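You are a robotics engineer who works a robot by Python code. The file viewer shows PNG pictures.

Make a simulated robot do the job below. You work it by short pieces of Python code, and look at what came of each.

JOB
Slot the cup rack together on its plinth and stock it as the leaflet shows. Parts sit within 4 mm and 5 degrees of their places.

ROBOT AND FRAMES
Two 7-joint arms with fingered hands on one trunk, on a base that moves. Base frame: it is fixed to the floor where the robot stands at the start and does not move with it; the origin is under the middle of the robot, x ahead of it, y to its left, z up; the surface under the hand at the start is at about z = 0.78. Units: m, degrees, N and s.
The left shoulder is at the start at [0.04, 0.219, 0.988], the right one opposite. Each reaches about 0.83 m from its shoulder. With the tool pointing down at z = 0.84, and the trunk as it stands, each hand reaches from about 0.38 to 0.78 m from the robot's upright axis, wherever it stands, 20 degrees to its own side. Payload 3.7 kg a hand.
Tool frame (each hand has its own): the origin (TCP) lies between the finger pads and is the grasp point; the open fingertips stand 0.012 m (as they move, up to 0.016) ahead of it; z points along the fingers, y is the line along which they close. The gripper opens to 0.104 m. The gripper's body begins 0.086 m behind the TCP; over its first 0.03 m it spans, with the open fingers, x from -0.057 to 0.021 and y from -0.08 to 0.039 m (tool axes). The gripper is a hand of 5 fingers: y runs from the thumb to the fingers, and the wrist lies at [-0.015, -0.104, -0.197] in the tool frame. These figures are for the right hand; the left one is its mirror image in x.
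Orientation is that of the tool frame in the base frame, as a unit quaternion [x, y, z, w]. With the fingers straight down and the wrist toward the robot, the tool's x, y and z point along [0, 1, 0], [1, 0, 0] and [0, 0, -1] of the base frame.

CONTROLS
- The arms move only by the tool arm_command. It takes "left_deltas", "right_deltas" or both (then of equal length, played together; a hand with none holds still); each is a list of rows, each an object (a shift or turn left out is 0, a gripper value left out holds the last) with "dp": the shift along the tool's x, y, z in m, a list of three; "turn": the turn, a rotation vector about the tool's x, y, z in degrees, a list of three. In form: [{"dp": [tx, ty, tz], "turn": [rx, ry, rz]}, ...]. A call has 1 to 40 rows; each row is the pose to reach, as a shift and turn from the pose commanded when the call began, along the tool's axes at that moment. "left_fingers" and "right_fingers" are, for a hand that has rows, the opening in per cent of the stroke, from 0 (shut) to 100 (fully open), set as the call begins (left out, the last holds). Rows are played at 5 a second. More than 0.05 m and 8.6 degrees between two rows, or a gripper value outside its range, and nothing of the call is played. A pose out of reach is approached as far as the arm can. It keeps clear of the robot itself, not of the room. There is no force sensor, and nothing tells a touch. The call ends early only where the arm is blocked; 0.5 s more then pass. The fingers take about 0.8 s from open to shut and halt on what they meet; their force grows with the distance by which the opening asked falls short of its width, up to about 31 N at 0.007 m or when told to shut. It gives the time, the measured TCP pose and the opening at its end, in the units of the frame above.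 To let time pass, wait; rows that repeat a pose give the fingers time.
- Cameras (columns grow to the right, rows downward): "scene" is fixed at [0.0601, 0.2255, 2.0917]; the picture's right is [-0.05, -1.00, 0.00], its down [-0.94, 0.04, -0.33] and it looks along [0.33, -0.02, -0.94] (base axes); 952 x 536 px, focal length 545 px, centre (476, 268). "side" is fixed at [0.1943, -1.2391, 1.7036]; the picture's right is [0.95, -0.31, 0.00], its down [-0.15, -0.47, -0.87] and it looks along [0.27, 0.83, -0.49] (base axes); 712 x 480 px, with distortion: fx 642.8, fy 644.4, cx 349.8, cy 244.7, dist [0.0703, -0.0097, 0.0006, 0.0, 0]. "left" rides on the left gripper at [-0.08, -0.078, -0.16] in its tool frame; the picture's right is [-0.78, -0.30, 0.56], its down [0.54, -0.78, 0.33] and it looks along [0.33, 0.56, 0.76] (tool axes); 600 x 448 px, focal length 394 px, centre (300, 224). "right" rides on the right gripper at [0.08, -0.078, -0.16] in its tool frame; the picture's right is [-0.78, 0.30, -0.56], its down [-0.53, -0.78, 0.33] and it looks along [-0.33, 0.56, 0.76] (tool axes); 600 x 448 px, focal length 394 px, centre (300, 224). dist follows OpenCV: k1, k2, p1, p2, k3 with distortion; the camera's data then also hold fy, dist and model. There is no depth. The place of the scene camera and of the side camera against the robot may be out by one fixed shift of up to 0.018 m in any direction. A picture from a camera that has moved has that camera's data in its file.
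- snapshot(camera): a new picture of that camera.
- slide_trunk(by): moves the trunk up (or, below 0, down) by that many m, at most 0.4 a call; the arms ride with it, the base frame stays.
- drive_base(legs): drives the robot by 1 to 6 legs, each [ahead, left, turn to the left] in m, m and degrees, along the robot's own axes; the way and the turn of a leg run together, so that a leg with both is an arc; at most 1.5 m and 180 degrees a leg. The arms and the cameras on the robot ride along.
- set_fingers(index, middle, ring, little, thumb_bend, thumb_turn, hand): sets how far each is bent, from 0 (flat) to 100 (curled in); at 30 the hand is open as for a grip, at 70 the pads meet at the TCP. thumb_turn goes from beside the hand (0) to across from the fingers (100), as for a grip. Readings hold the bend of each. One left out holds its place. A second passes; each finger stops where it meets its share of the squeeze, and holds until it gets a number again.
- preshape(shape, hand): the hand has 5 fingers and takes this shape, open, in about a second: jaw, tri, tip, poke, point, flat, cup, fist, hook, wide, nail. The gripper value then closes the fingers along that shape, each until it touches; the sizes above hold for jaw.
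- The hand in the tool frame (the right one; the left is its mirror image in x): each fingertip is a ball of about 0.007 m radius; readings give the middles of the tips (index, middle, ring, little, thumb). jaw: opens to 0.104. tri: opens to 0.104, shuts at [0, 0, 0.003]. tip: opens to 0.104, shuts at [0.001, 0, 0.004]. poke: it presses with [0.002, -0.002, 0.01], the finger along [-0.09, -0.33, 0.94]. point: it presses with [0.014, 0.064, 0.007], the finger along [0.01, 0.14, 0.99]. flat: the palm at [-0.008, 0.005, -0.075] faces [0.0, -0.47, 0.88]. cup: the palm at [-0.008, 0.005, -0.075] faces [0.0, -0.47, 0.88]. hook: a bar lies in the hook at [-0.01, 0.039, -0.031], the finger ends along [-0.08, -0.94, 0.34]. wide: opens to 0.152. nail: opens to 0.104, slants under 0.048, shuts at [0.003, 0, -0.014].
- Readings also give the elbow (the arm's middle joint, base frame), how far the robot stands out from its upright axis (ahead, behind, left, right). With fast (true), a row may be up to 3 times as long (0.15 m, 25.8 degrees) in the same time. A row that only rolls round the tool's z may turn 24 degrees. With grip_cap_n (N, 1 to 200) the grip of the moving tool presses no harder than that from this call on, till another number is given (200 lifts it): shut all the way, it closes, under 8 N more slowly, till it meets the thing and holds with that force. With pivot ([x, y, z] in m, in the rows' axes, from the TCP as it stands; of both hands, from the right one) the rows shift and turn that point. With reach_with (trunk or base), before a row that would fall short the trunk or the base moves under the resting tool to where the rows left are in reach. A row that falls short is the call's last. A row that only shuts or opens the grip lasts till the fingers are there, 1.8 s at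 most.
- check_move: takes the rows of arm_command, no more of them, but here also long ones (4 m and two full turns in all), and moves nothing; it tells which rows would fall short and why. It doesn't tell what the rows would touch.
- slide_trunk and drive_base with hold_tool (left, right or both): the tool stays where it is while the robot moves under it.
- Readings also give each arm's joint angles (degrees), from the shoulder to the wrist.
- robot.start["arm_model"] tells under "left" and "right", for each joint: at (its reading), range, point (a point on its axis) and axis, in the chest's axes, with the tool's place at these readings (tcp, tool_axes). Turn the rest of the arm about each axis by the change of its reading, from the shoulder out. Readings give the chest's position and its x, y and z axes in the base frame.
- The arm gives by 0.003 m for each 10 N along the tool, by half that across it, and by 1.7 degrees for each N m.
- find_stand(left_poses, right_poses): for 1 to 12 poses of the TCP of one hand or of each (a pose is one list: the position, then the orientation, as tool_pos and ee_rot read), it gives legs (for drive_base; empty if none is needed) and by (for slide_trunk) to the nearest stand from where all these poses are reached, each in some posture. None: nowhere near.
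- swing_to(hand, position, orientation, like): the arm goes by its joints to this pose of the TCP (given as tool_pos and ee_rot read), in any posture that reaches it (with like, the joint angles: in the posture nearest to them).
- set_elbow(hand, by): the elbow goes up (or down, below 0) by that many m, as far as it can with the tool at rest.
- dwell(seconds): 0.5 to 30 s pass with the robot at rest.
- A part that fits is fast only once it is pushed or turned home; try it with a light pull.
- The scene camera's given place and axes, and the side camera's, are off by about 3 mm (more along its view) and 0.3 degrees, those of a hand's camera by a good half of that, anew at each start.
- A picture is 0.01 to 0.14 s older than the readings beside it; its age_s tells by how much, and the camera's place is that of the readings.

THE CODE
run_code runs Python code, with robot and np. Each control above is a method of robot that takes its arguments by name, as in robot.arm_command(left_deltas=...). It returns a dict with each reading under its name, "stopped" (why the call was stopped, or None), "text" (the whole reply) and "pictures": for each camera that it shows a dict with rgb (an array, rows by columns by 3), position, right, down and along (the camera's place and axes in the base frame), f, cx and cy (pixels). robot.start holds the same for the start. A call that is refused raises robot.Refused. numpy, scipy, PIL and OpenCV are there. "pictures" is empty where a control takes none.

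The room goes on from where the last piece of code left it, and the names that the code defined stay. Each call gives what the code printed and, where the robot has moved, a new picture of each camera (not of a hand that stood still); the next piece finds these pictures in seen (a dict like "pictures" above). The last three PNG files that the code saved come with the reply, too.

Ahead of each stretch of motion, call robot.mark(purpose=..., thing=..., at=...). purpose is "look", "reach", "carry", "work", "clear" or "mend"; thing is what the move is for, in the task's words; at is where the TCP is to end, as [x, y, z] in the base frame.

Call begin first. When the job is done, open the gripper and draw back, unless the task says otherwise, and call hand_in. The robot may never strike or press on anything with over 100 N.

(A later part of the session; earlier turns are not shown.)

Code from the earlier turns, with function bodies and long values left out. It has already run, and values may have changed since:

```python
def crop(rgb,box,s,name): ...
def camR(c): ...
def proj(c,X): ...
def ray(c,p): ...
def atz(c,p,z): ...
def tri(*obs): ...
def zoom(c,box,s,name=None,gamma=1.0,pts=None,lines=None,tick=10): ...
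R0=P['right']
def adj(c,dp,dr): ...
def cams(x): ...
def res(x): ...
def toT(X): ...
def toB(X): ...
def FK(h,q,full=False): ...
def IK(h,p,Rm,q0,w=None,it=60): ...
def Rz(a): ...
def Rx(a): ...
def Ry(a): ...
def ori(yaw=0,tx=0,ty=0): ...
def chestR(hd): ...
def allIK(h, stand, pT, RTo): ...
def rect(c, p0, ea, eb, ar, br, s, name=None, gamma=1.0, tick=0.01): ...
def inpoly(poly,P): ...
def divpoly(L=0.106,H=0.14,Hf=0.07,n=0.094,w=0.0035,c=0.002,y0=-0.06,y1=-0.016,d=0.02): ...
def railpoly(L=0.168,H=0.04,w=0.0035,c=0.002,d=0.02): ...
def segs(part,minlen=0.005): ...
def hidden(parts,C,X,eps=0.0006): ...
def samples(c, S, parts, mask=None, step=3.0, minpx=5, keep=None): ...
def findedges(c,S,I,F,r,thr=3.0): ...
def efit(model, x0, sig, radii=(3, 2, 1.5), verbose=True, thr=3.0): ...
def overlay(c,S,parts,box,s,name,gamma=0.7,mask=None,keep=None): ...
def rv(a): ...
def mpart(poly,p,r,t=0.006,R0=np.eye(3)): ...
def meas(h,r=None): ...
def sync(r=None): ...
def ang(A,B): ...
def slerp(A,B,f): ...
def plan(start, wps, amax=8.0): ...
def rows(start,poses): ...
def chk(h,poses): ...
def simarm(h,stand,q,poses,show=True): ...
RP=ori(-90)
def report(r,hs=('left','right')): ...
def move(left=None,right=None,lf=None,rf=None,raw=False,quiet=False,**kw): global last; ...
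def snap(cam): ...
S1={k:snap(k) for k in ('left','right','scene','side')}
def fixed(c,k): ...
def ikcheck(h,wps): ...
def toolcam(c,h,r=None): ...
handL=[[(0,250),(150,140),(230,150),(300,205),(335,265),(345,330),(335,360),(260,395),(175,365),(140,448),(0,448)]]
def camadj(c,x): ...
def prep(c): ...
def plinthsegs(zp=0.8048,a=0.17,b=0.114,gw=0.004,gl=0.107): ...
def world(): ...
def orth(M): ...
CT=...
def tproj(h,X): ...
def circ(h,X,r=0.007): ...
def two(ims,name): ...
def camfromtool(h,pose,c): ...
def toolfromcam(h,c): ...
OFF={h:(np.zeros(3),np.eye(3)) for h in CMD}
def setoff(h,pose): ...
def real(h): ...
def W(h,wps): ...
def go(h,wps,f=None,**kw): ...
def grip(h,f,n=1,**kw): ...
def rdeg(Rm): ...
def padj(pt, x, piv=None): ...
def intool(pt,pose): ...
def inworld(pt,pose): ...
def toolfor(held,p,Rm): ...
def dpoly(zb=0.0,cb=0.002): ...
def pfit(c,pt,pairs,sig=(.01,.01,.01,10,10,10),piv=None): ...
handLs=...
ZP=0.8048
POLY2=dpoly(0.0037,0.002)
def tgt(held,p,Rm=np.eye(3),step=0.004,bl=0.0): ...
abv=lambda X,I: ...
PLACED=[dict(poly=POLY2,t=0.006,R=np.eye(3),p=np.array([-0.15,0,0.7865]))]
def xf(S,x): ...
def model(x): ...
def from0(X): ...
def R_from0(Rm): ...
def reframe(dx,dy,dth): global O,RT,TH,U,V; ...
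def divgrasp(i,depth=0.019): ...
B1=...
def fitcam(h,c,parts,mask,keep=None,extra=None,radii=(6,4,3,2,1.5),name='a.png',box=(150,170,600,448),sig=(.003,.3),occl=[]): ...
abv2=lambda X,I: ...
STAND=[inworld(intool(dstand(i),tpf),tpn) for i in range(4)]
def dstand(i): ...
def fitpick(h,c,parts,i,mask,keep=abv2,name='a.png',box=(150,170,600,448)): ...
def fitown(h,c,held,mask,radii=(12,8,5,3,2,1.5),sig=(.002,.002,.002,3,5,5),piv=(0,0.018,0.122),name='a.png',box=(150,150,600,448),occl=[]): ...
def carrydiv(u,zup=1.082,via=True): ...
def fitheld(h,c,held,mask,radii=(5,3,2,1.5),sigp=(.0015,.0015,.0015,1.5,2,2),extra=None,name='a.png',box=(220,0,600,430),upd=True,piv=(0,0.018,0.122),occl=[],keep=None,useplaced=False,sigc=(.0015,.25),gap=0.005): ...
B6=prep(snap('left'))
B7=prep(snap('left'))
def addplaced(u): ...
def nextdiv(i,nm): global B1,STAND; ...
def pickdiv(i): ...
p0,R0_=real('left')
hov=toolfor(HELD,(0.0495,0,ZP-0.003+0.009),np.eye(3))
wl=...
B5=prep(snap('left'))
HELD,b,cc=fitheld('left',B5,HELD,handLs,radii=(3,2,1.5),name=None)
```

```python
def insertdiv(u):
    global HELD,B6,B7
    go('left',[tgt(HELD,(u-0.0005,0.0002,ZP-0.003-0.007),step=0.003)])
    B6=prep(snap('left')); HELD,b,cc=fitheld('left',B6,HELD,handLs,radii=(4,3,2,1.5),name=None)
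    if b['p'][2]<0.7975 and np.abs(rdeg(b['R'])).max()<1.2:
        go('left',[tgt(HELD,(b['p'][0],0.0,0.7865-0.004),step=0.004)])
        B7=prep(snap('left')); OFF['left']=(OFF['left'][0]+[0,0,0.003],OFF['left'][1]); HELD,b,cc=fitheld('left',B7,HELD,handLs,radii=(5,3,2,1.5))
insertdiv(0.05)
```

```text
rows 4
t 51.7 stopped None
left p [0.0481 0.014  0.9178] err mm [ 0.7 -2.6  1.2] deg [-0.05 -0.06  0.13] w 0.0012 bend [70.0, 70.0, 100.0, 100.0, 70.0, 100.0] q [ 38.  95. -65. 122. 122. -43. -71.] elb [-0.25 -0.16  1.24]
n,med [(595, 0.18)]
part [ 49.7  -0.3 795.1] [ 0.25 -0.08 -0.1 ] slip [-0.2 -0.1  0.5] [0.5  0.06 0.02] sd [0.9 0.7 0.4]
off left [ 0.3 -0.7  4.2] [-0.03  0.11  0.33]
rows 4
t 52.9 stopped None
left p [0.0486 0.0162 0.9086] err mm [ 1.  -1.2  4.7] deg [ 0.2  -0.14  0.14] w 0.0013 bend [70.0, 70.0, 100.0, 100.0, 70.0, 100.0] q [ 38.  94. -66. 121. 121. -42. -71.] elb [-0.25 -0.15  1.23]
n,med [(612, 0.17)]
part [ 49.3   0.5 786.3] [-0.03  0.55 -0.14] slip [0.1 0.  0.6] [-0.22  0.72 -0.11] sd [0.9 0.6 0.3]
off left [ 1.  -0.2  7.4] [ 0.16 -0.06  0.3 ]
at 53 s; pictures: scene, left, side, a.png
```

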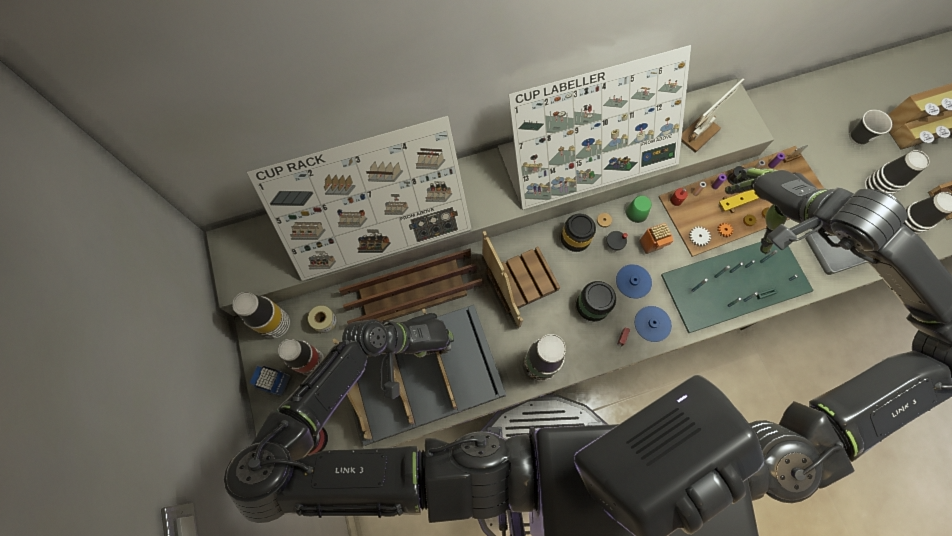

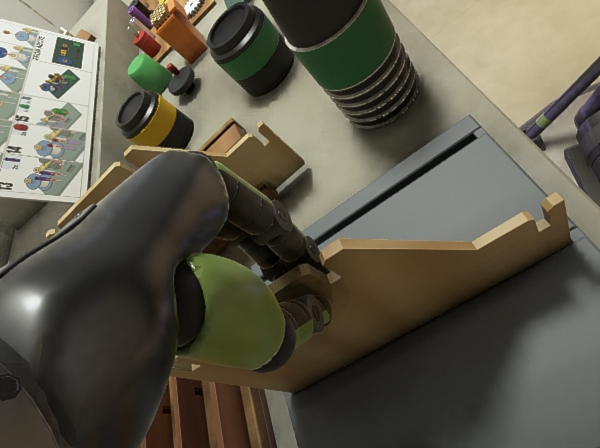

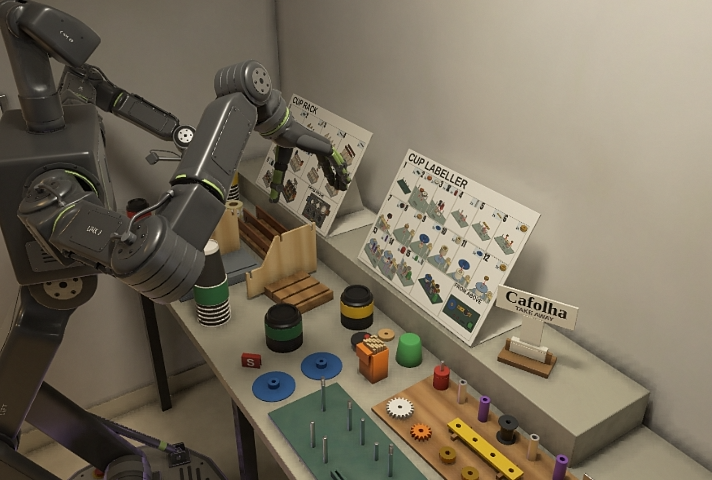

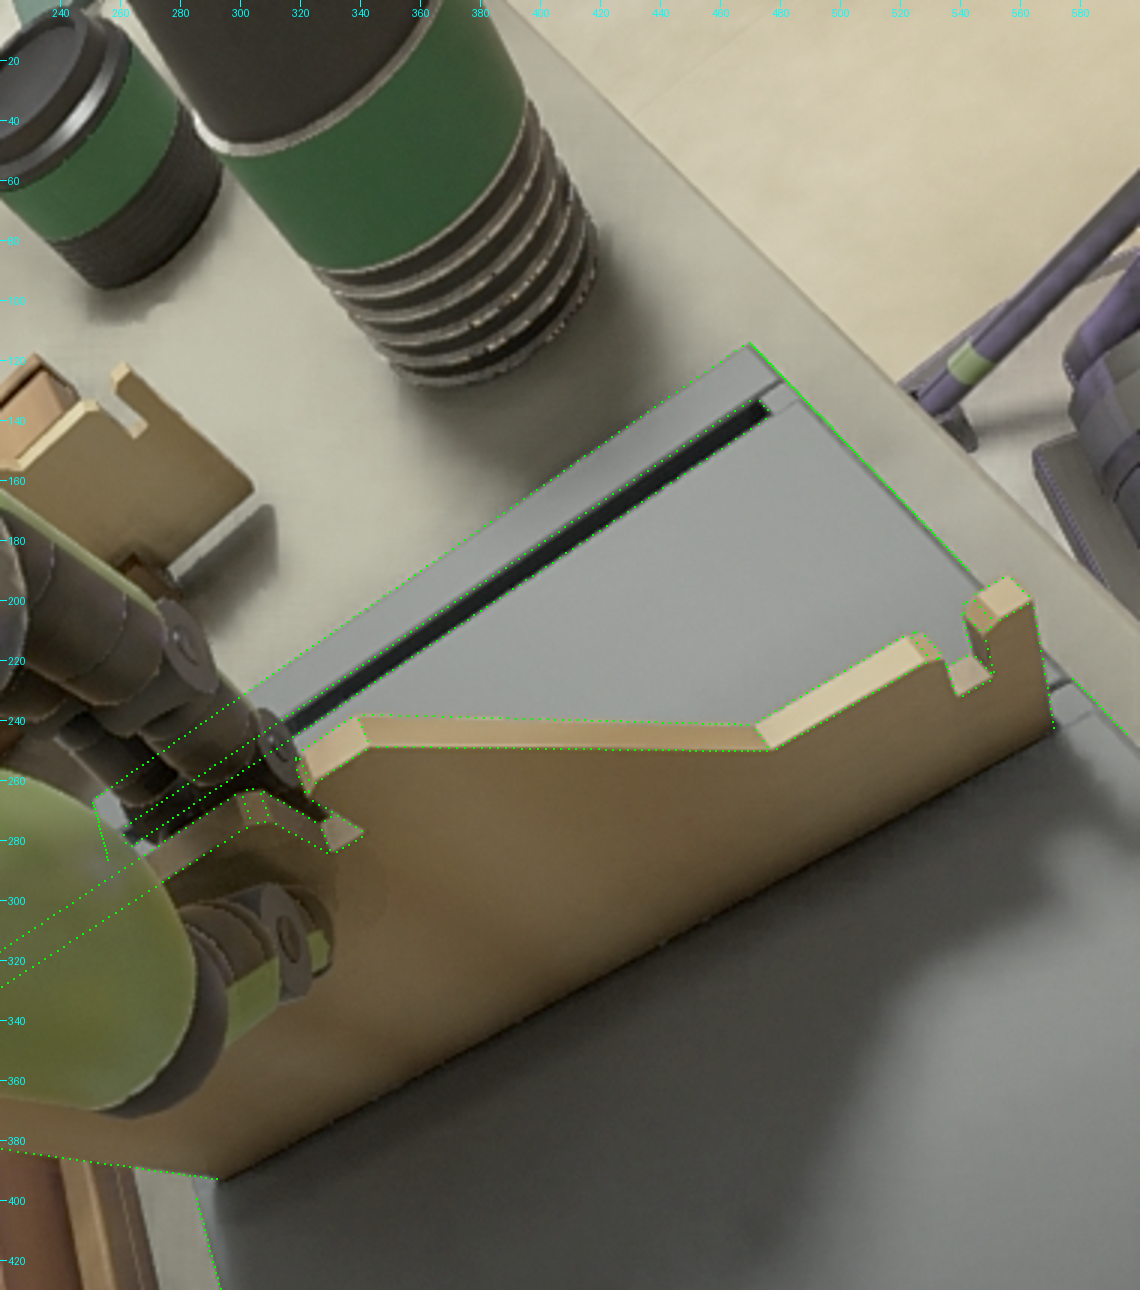

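```python
addplaced(0.05); nextdiv(0,'fourth divider')
```

```text
left 11 every row is in reach
rows 11
t 57.4 stopped None
left p [0.2443 0.1495 0.9488] err mm [-0.5 -1.6  0.7] deg [-0.01  0.05 -0.12] w 0.0194 bend [63.0, 63.0, 95.0, 96.0, 63.0, 100.0] q [ 59.  50. -62. 102.  87. -63. -25.] elb [-0.11  0.    1.12]
n,med [(219, 0.24)]
[-1.1  0.1 -0.1] [ 0.03 -0.2   0.28] sd [0.7 0.8 0.3]
off left [-0.9 -1.   4. ] [ 0.28 -0.1   0.28]
[0.2463 0.1316 0.7836] [0.22 0.12 5.19]
at 57 s; pictures: scene, left, side, a.png
```

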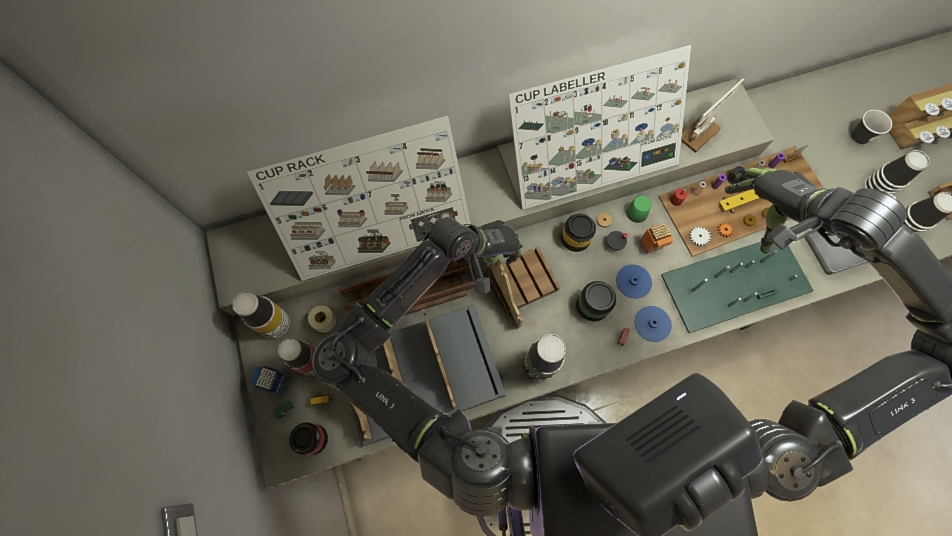

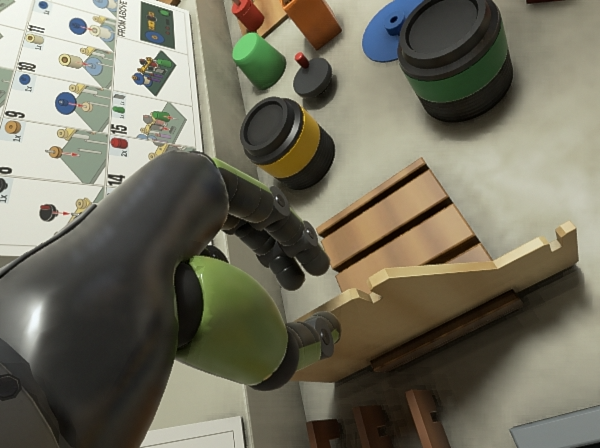

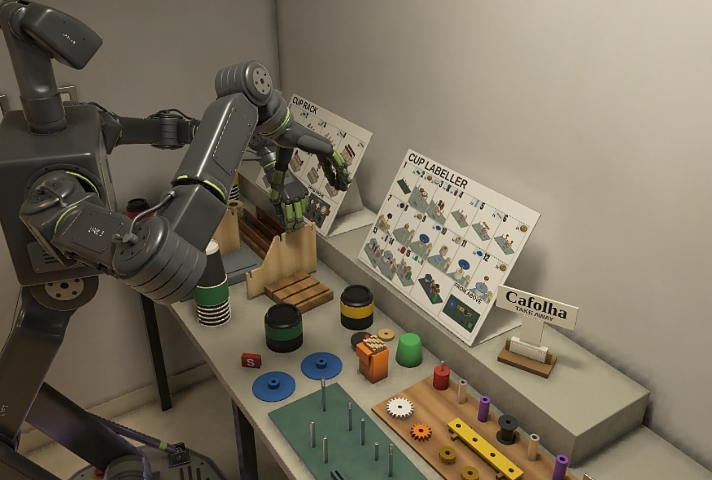

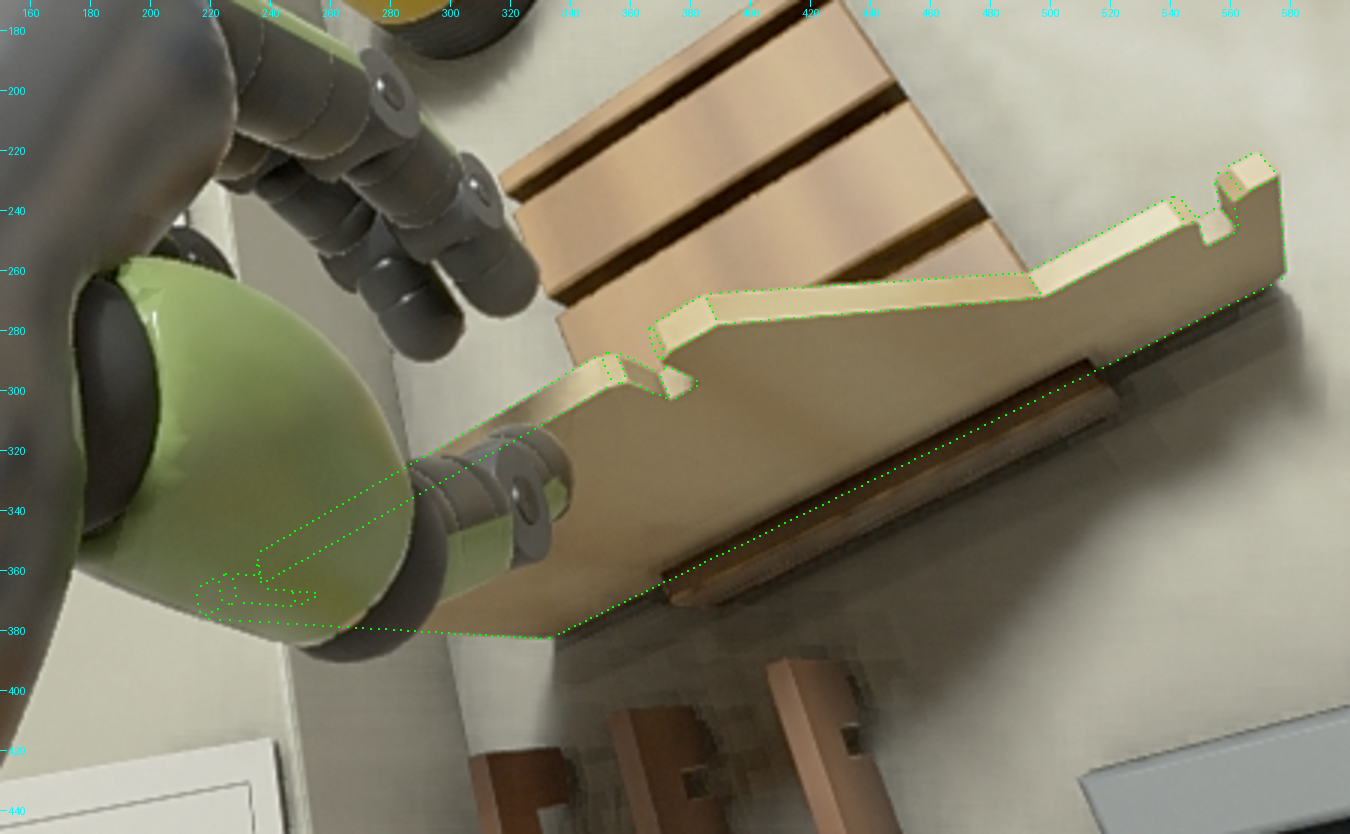

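```python
HELD=pickdiv(0); print(HELD['p'],rdeg(HELD['R'].T@RP.T))
HELD=intool(padj(inworld(HELD,real('left')),np.array([0,0,0,1.0,1.8,0.5]),(0,0.018,0.122)),real('left'))
robot.mark(purpose='carry',thing='fourth divider to its groove',at=list(toB(toolfor(HELD,(0.15,0,0.7865),np.eye(3))[0])))
p0,R0_=real('left'); hov=toolfor(HELD,(0.1495,0,ZP-0.003+0.009),np.eye(3))
wl=[(p0+[0,0,0.03],R0_,0.015,0),(p0+[0,0,0.068],R0_,0.03,0.015),((0.17,0.11,p0[2]+0.068),hov[1],0.035,0.04),(hov[0]+[0,0.003,0.035],hov[1],0.035,0.025),(hov[0],hov[1],0.018)]
if ikcheck('left',W('left',wl)):
    go('left',wl); B4=prep(snap('left')); HELD=fitown('left',B4,HELD,handLs,name=None); HELD,b,cc=fitheld('left',B4,HELD,handLs,radii=(5,3,2,1.5))
```

```text
rows 1
t 59.7 stopped None
left p [0.2446 0.1493 0.9075] err mm [-1.   0.2  1.7] deg [0.18 0.3  0.27] w 0.0027 bend [70.0, 70.0, 97.0, 98.0, 68.0, 100.0] q [ 55.  49. -63. 100.  84. -59. -27.] elb [-0.11 -0.01  1.1 ]
n,med [(303, 0.23)]
[-0.7  0.4 -1.1] [-0.12  0.11 -0.05] [ 0. -0.  0.] [ 0.06 -0.08  0.23]
[-0.0164  0.0007  0.1246] [-0.16  0.2  -0.28]
left 11 every row is in reach
rows 11
t 63.1 stopped None
left p [0.1507 0.0171 0.9321] err mm [ 1.4 -1.1  0.6] deg [ 0.1   0.19 -0.15] w 0.0019 bend [70.0, 70.0, 100.0, 100.0, 68.0, 100.0] q [ 42.  77. -59. 129.  94. -50. -33.] elb [-0.22 -0.1   1.16]
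n,med [(406, 0.27)]
slip [ 1.   0.8 -0.6] [0.16 1.87 0.6 ]
n,med [(472, 0.22)]
part [146.5   1.9 809.6] [0.22 1.92 0.58] slip [-0. -0.  0.] [ 0.01 -0.01 -0.01] sd [1.5 1.  0.5]
off left [-0.1 -0.8  3.1] [ 0.31  0.16 -0.02]
at 63 s; pictures: scene, left, side, a.png
```

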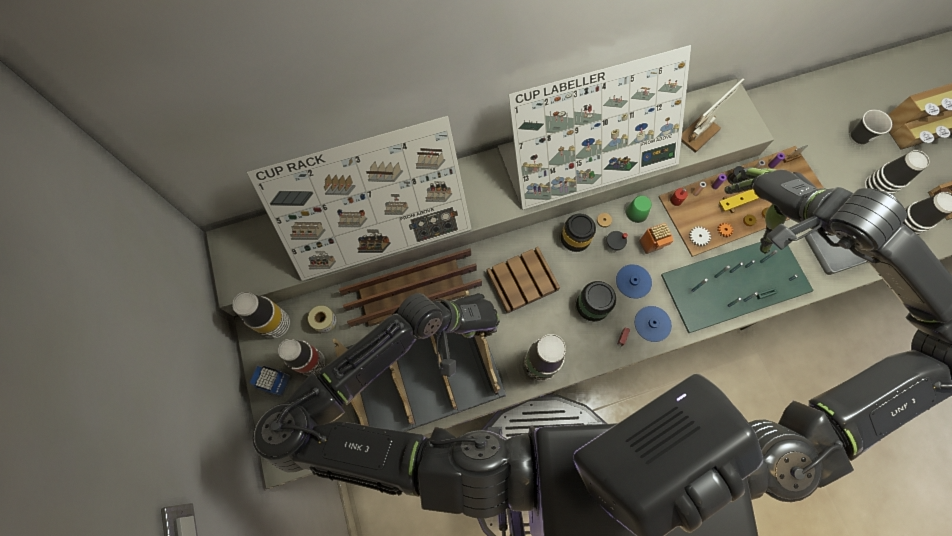

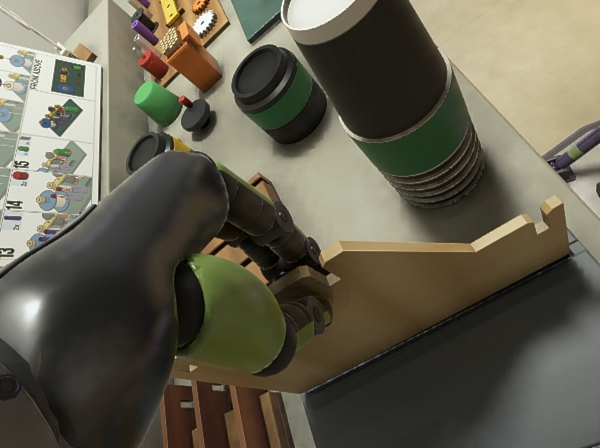

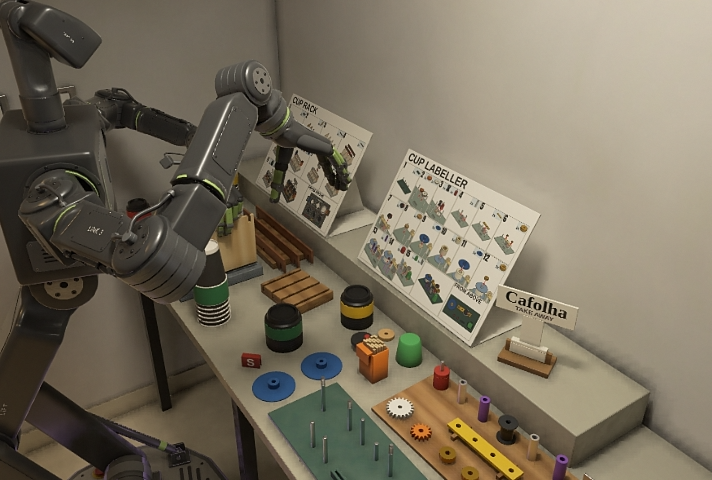

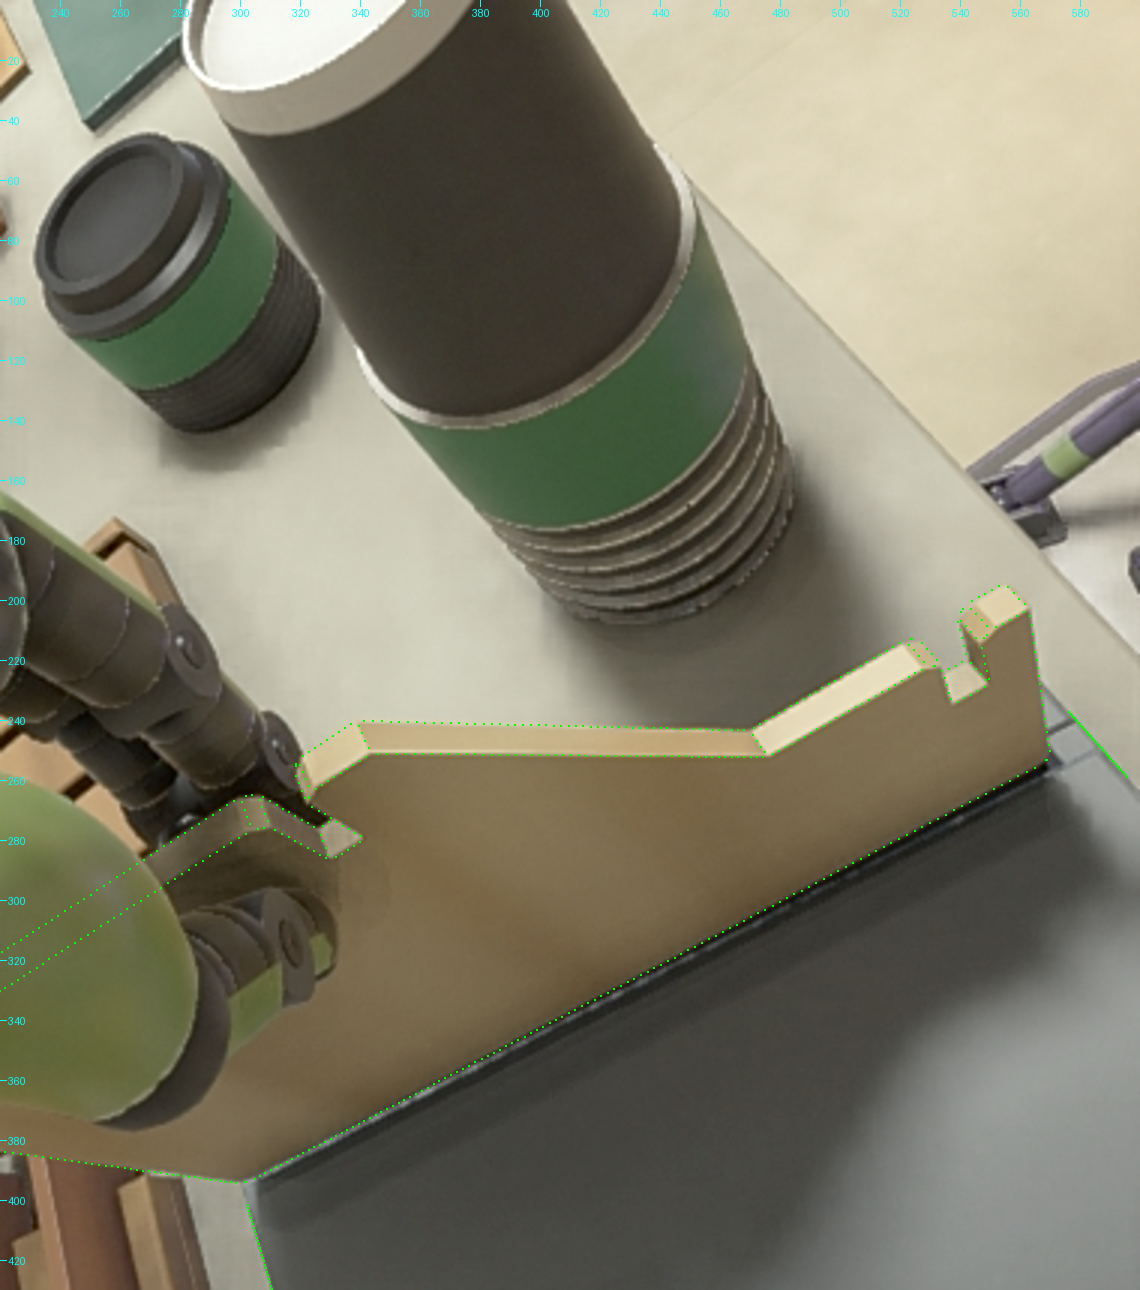

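```python
B5old=B5
OFF['left']=(np.array([0.0002,-0.0005,0.0036]),OFF['left'][1])
go('left',[tgt(HELD,(0.1496,0,ZP-0.003+0.004))])
B5=prep(snap('left')); HELD,b,cc=fitheld('left',B5,HELD,handLs,radii=(3,2,1.5),name=None)
a=rect(cc,(0,0,ZP),(0,1,0),(1,0,0),(-0.12,0.12),(0.138,0.158),6,None,0.5,0.005)
two([zoom(B5old,(520,220,600,290),8,None,0.55),zoom(B5,(520,220,600,290),8,None,0.55)],'b.png')
two([zoom(B5old,(280,350,360,420),8,None,0.55),zoom(B5,(280,350,360,420),8,None,0.55)],'c.png'); a.save('a.png')
```

```text
rows 2
t 63.9 stopped None
left p [0.1501 0.0153 0.9283] err mm [ 2.2 -1.2  1. ] deg [-0.06  0.31 -0.14] w 0.0019 bend [70.0, 70.0, 100.0, 100.0, 68.0, 100.0] q [ 41.  78. -59. 128.  97. -48. -37.] elb [-0.22 -0.1   1.17]
n,med [(484, 0.19)]
part [149.1   0.2 805.9] [ 0.09  0.15 -0.05] slip [-0.  -0.   0.1] [ 0.09  0.1  -0.05] sd [1.5 1.  0.5]
off left [ 0.1 -0.5  3.6] [ 0.31  0.21 -0.02]
at 64 s; pictures: scene, left, side, b.png, c.png, a.png
```

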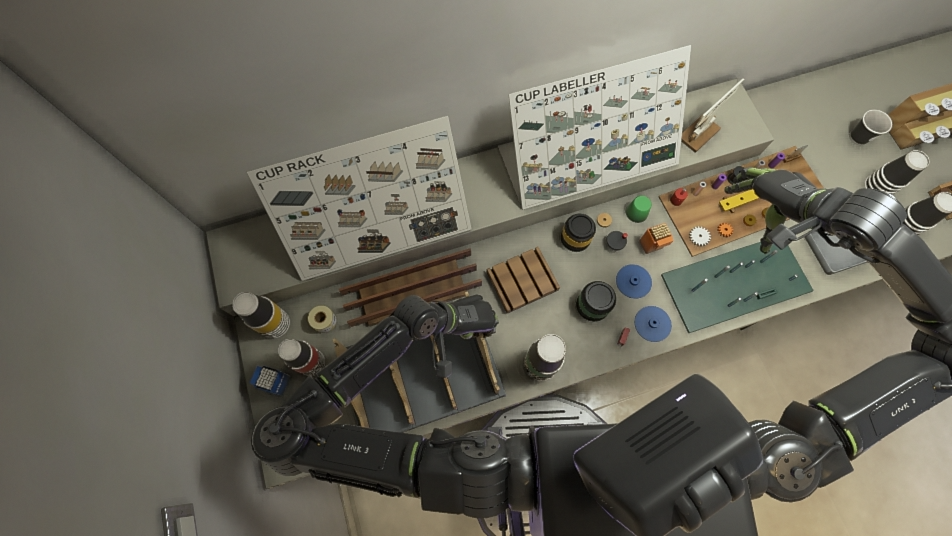

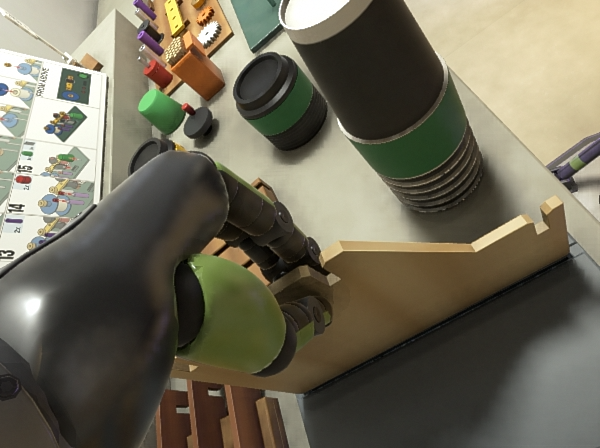

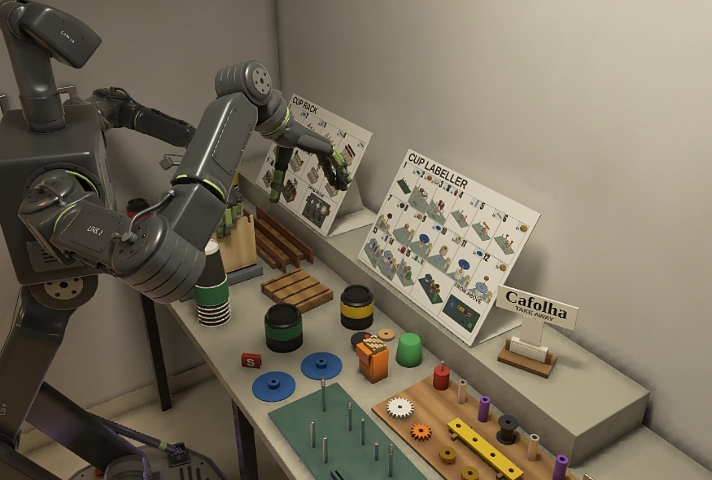

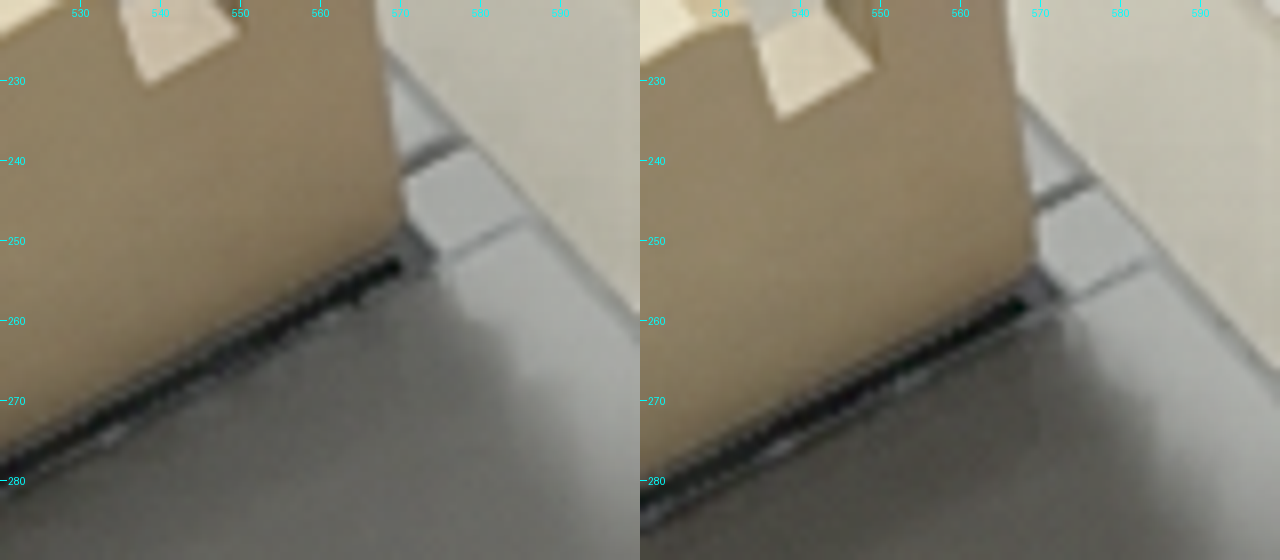

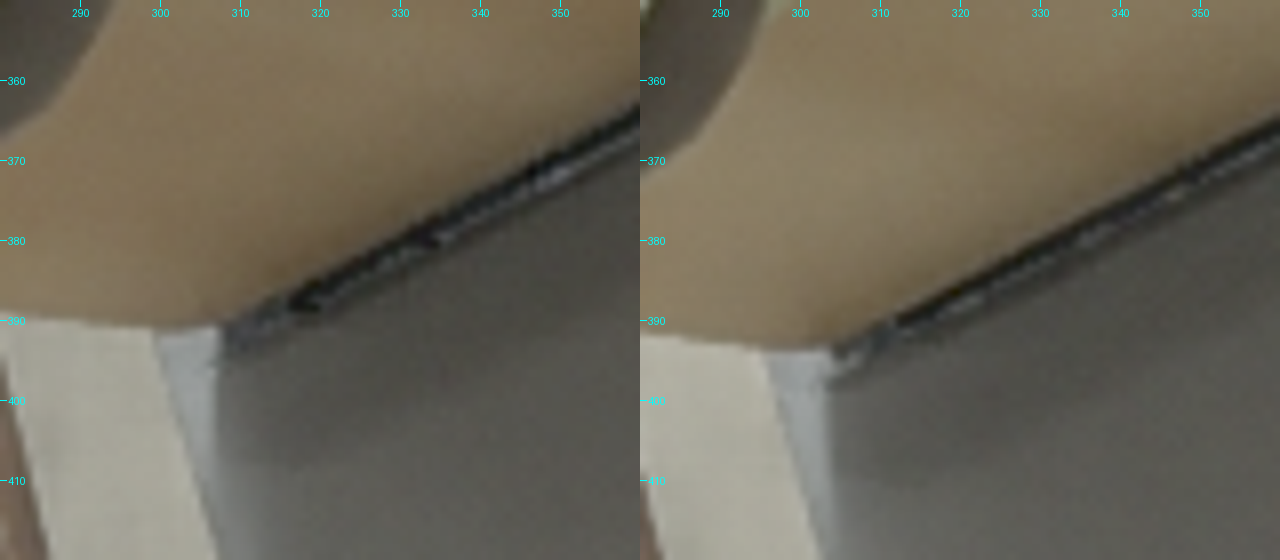

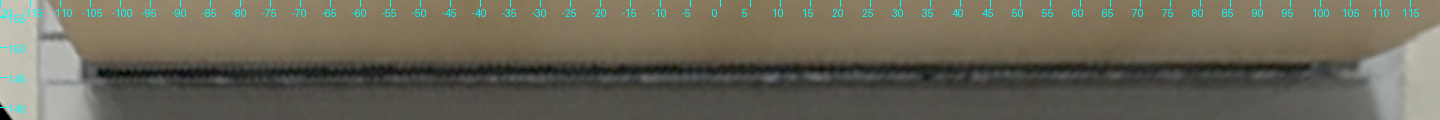

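```python
insertdiv(0.1495)
```

```text
rows 4
t 65.2 stopped None
left p [0.1482 0.0158 0.9167] err mm [ 0.7 -1.   0.6] deg [-0.29 -0.06 -0.07] w 0.0015 bend [70.0, 70.0, 100.0, 100.0, 68.0, 100.0] q [ 40.  78. -60. 127.  97. -46. -39.] elb [-0.22 -0.1   1.16]
n,med [(392, 0.19)]
part [148.5  -0.2 794.8] [ 0.    0.03 -0.16] slip [-0.2 -0.1  0.5] [ 0.05 -0.03 -0.18] sd [1.5 1.  0.5]
off left [-0.1 -0.8  3.2] [0.27 0.27 0.01]
rows 4
t 66.5 stopped None
left p [0.1495 0.0159 0.9089] err mm [ 2.1 -1.   5.1] deg [ 0.07  0.02 -0.22] w 0.0014 bend [70.0, 70.0, 100.0, 100.0, 68.0, 100.0] q [ 38.  77. -60. 126.  96. -45. -40.] elb [-0.22 -0.1   1.16]
n,med [(341, 0.22)]
part [147.2   0.9 786. ] [ 0.37  0.54 -0.12] slip [-0.1 -0.1  0.5] [ 0.34  0.51 -0.07] sd [1.5 1.2 1.4]
off left [-0.2 -0.6  6.3] [ 0.3   0.3  -0.05]
at 66 s; pictures: scene, left, side, a.png
```

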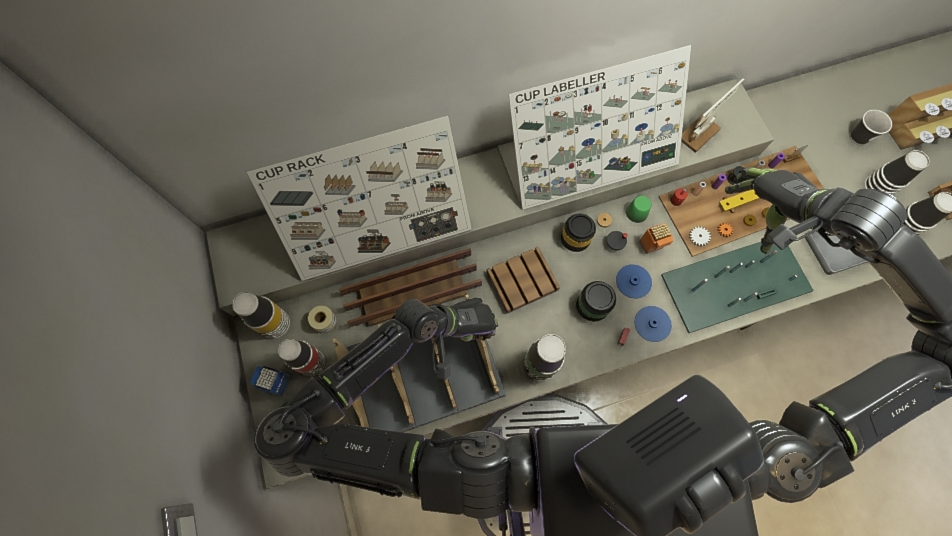

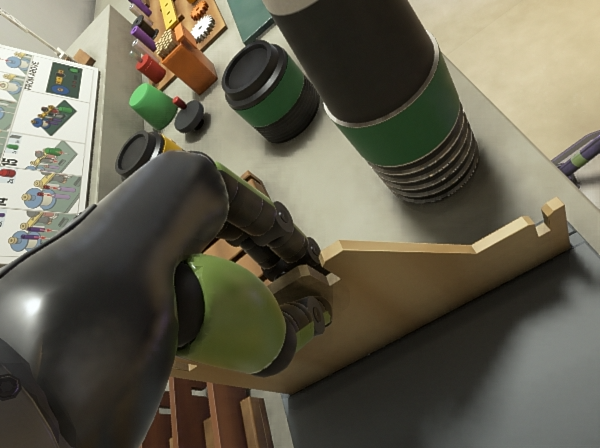

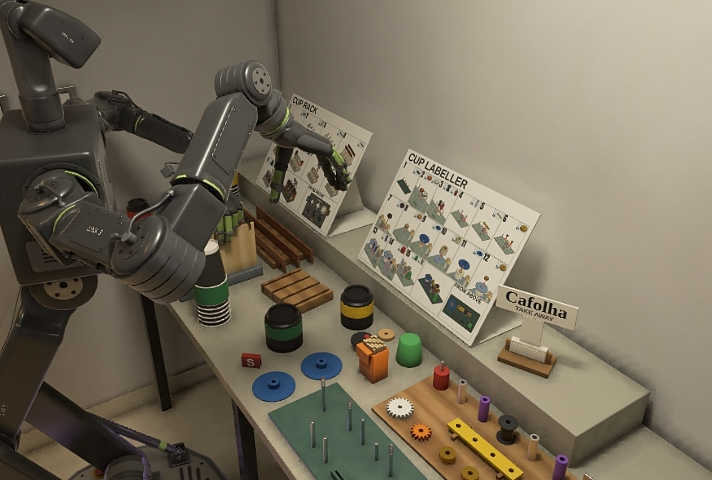

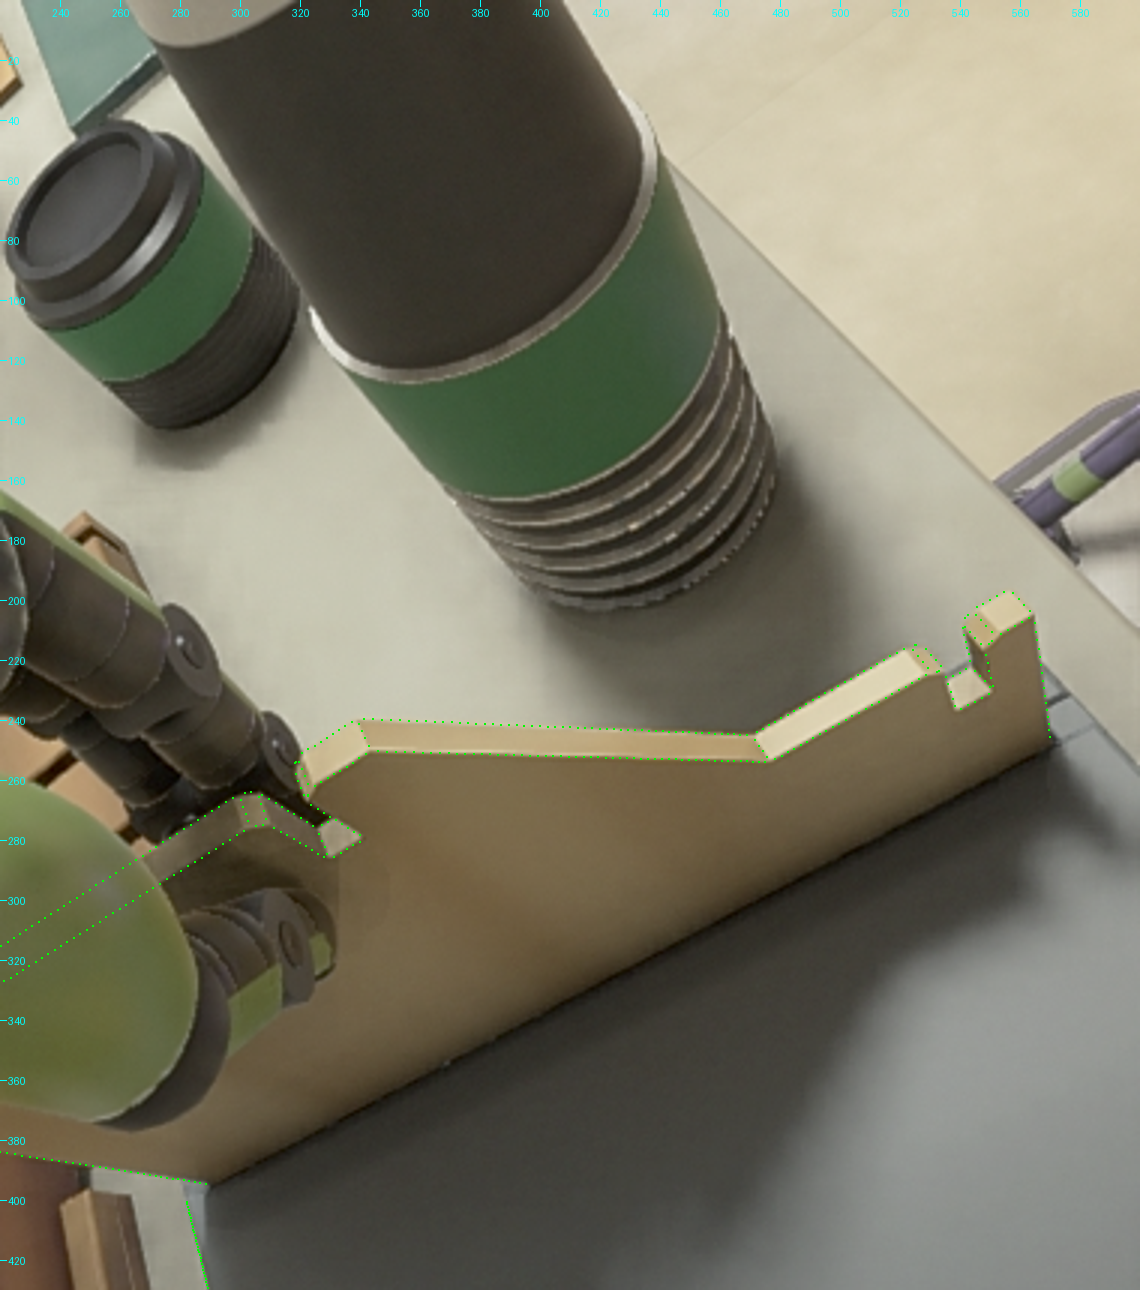

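```python
def tray(h,p,xp):
    d=CT[h][1].T@np.array([(p[0]-300)/393.7,(p[1]-224)/393.7,1]); o=CT[h][0]; return o+d*(xp-o[0])/d[0]
print('closed tri PIP pin',tray('left',(285.5,218),-0.017),'DIP pin',tray('left',(318,248),-0.016))
print('open16 PIP pin',tray('left',(280.5,202),-0.016),'DIP pin',tray('left',(310.5,235),-0.015))
print('thumb pin',tray('left',(317,313),-0.009))
grid=[tproj('left',np.array([[-0.009,y,-0.09],[-0.009,y,0.01]]))[0] for y in (0.02,0.03,0.04,0.05)]+[tproj('left',np.array([[-0.009,0.0,z],[-0.009,0.06,z]]))[0] for z in (0,-0.02,-0.04,-0.06,-0.08)]
zoom(B1,(150,120,350,310),6,'a.png',0.55,lines=grid)
cS1R=camadj(S1['right'],np.zeros(6))
zoom(R0,(40,30,330,200),4,'b.png',0.7)
zoom(S1['left'],(250,50,520,300),4,'c.png',0.7)
```

```text
closed tri PIP pin [-0.017   0.025  -0.0293] DIP pin [-0.016   0.0178 -0.0041]
open16 PIP pin [-0.016   0.0368 -0.0265] DIP pin [-0.015   0.0264 -0.0046]
thumb pin [-0.009  -0.016  -0.0151]
at 66 s; pictures: a.png, b.png, c.png
```

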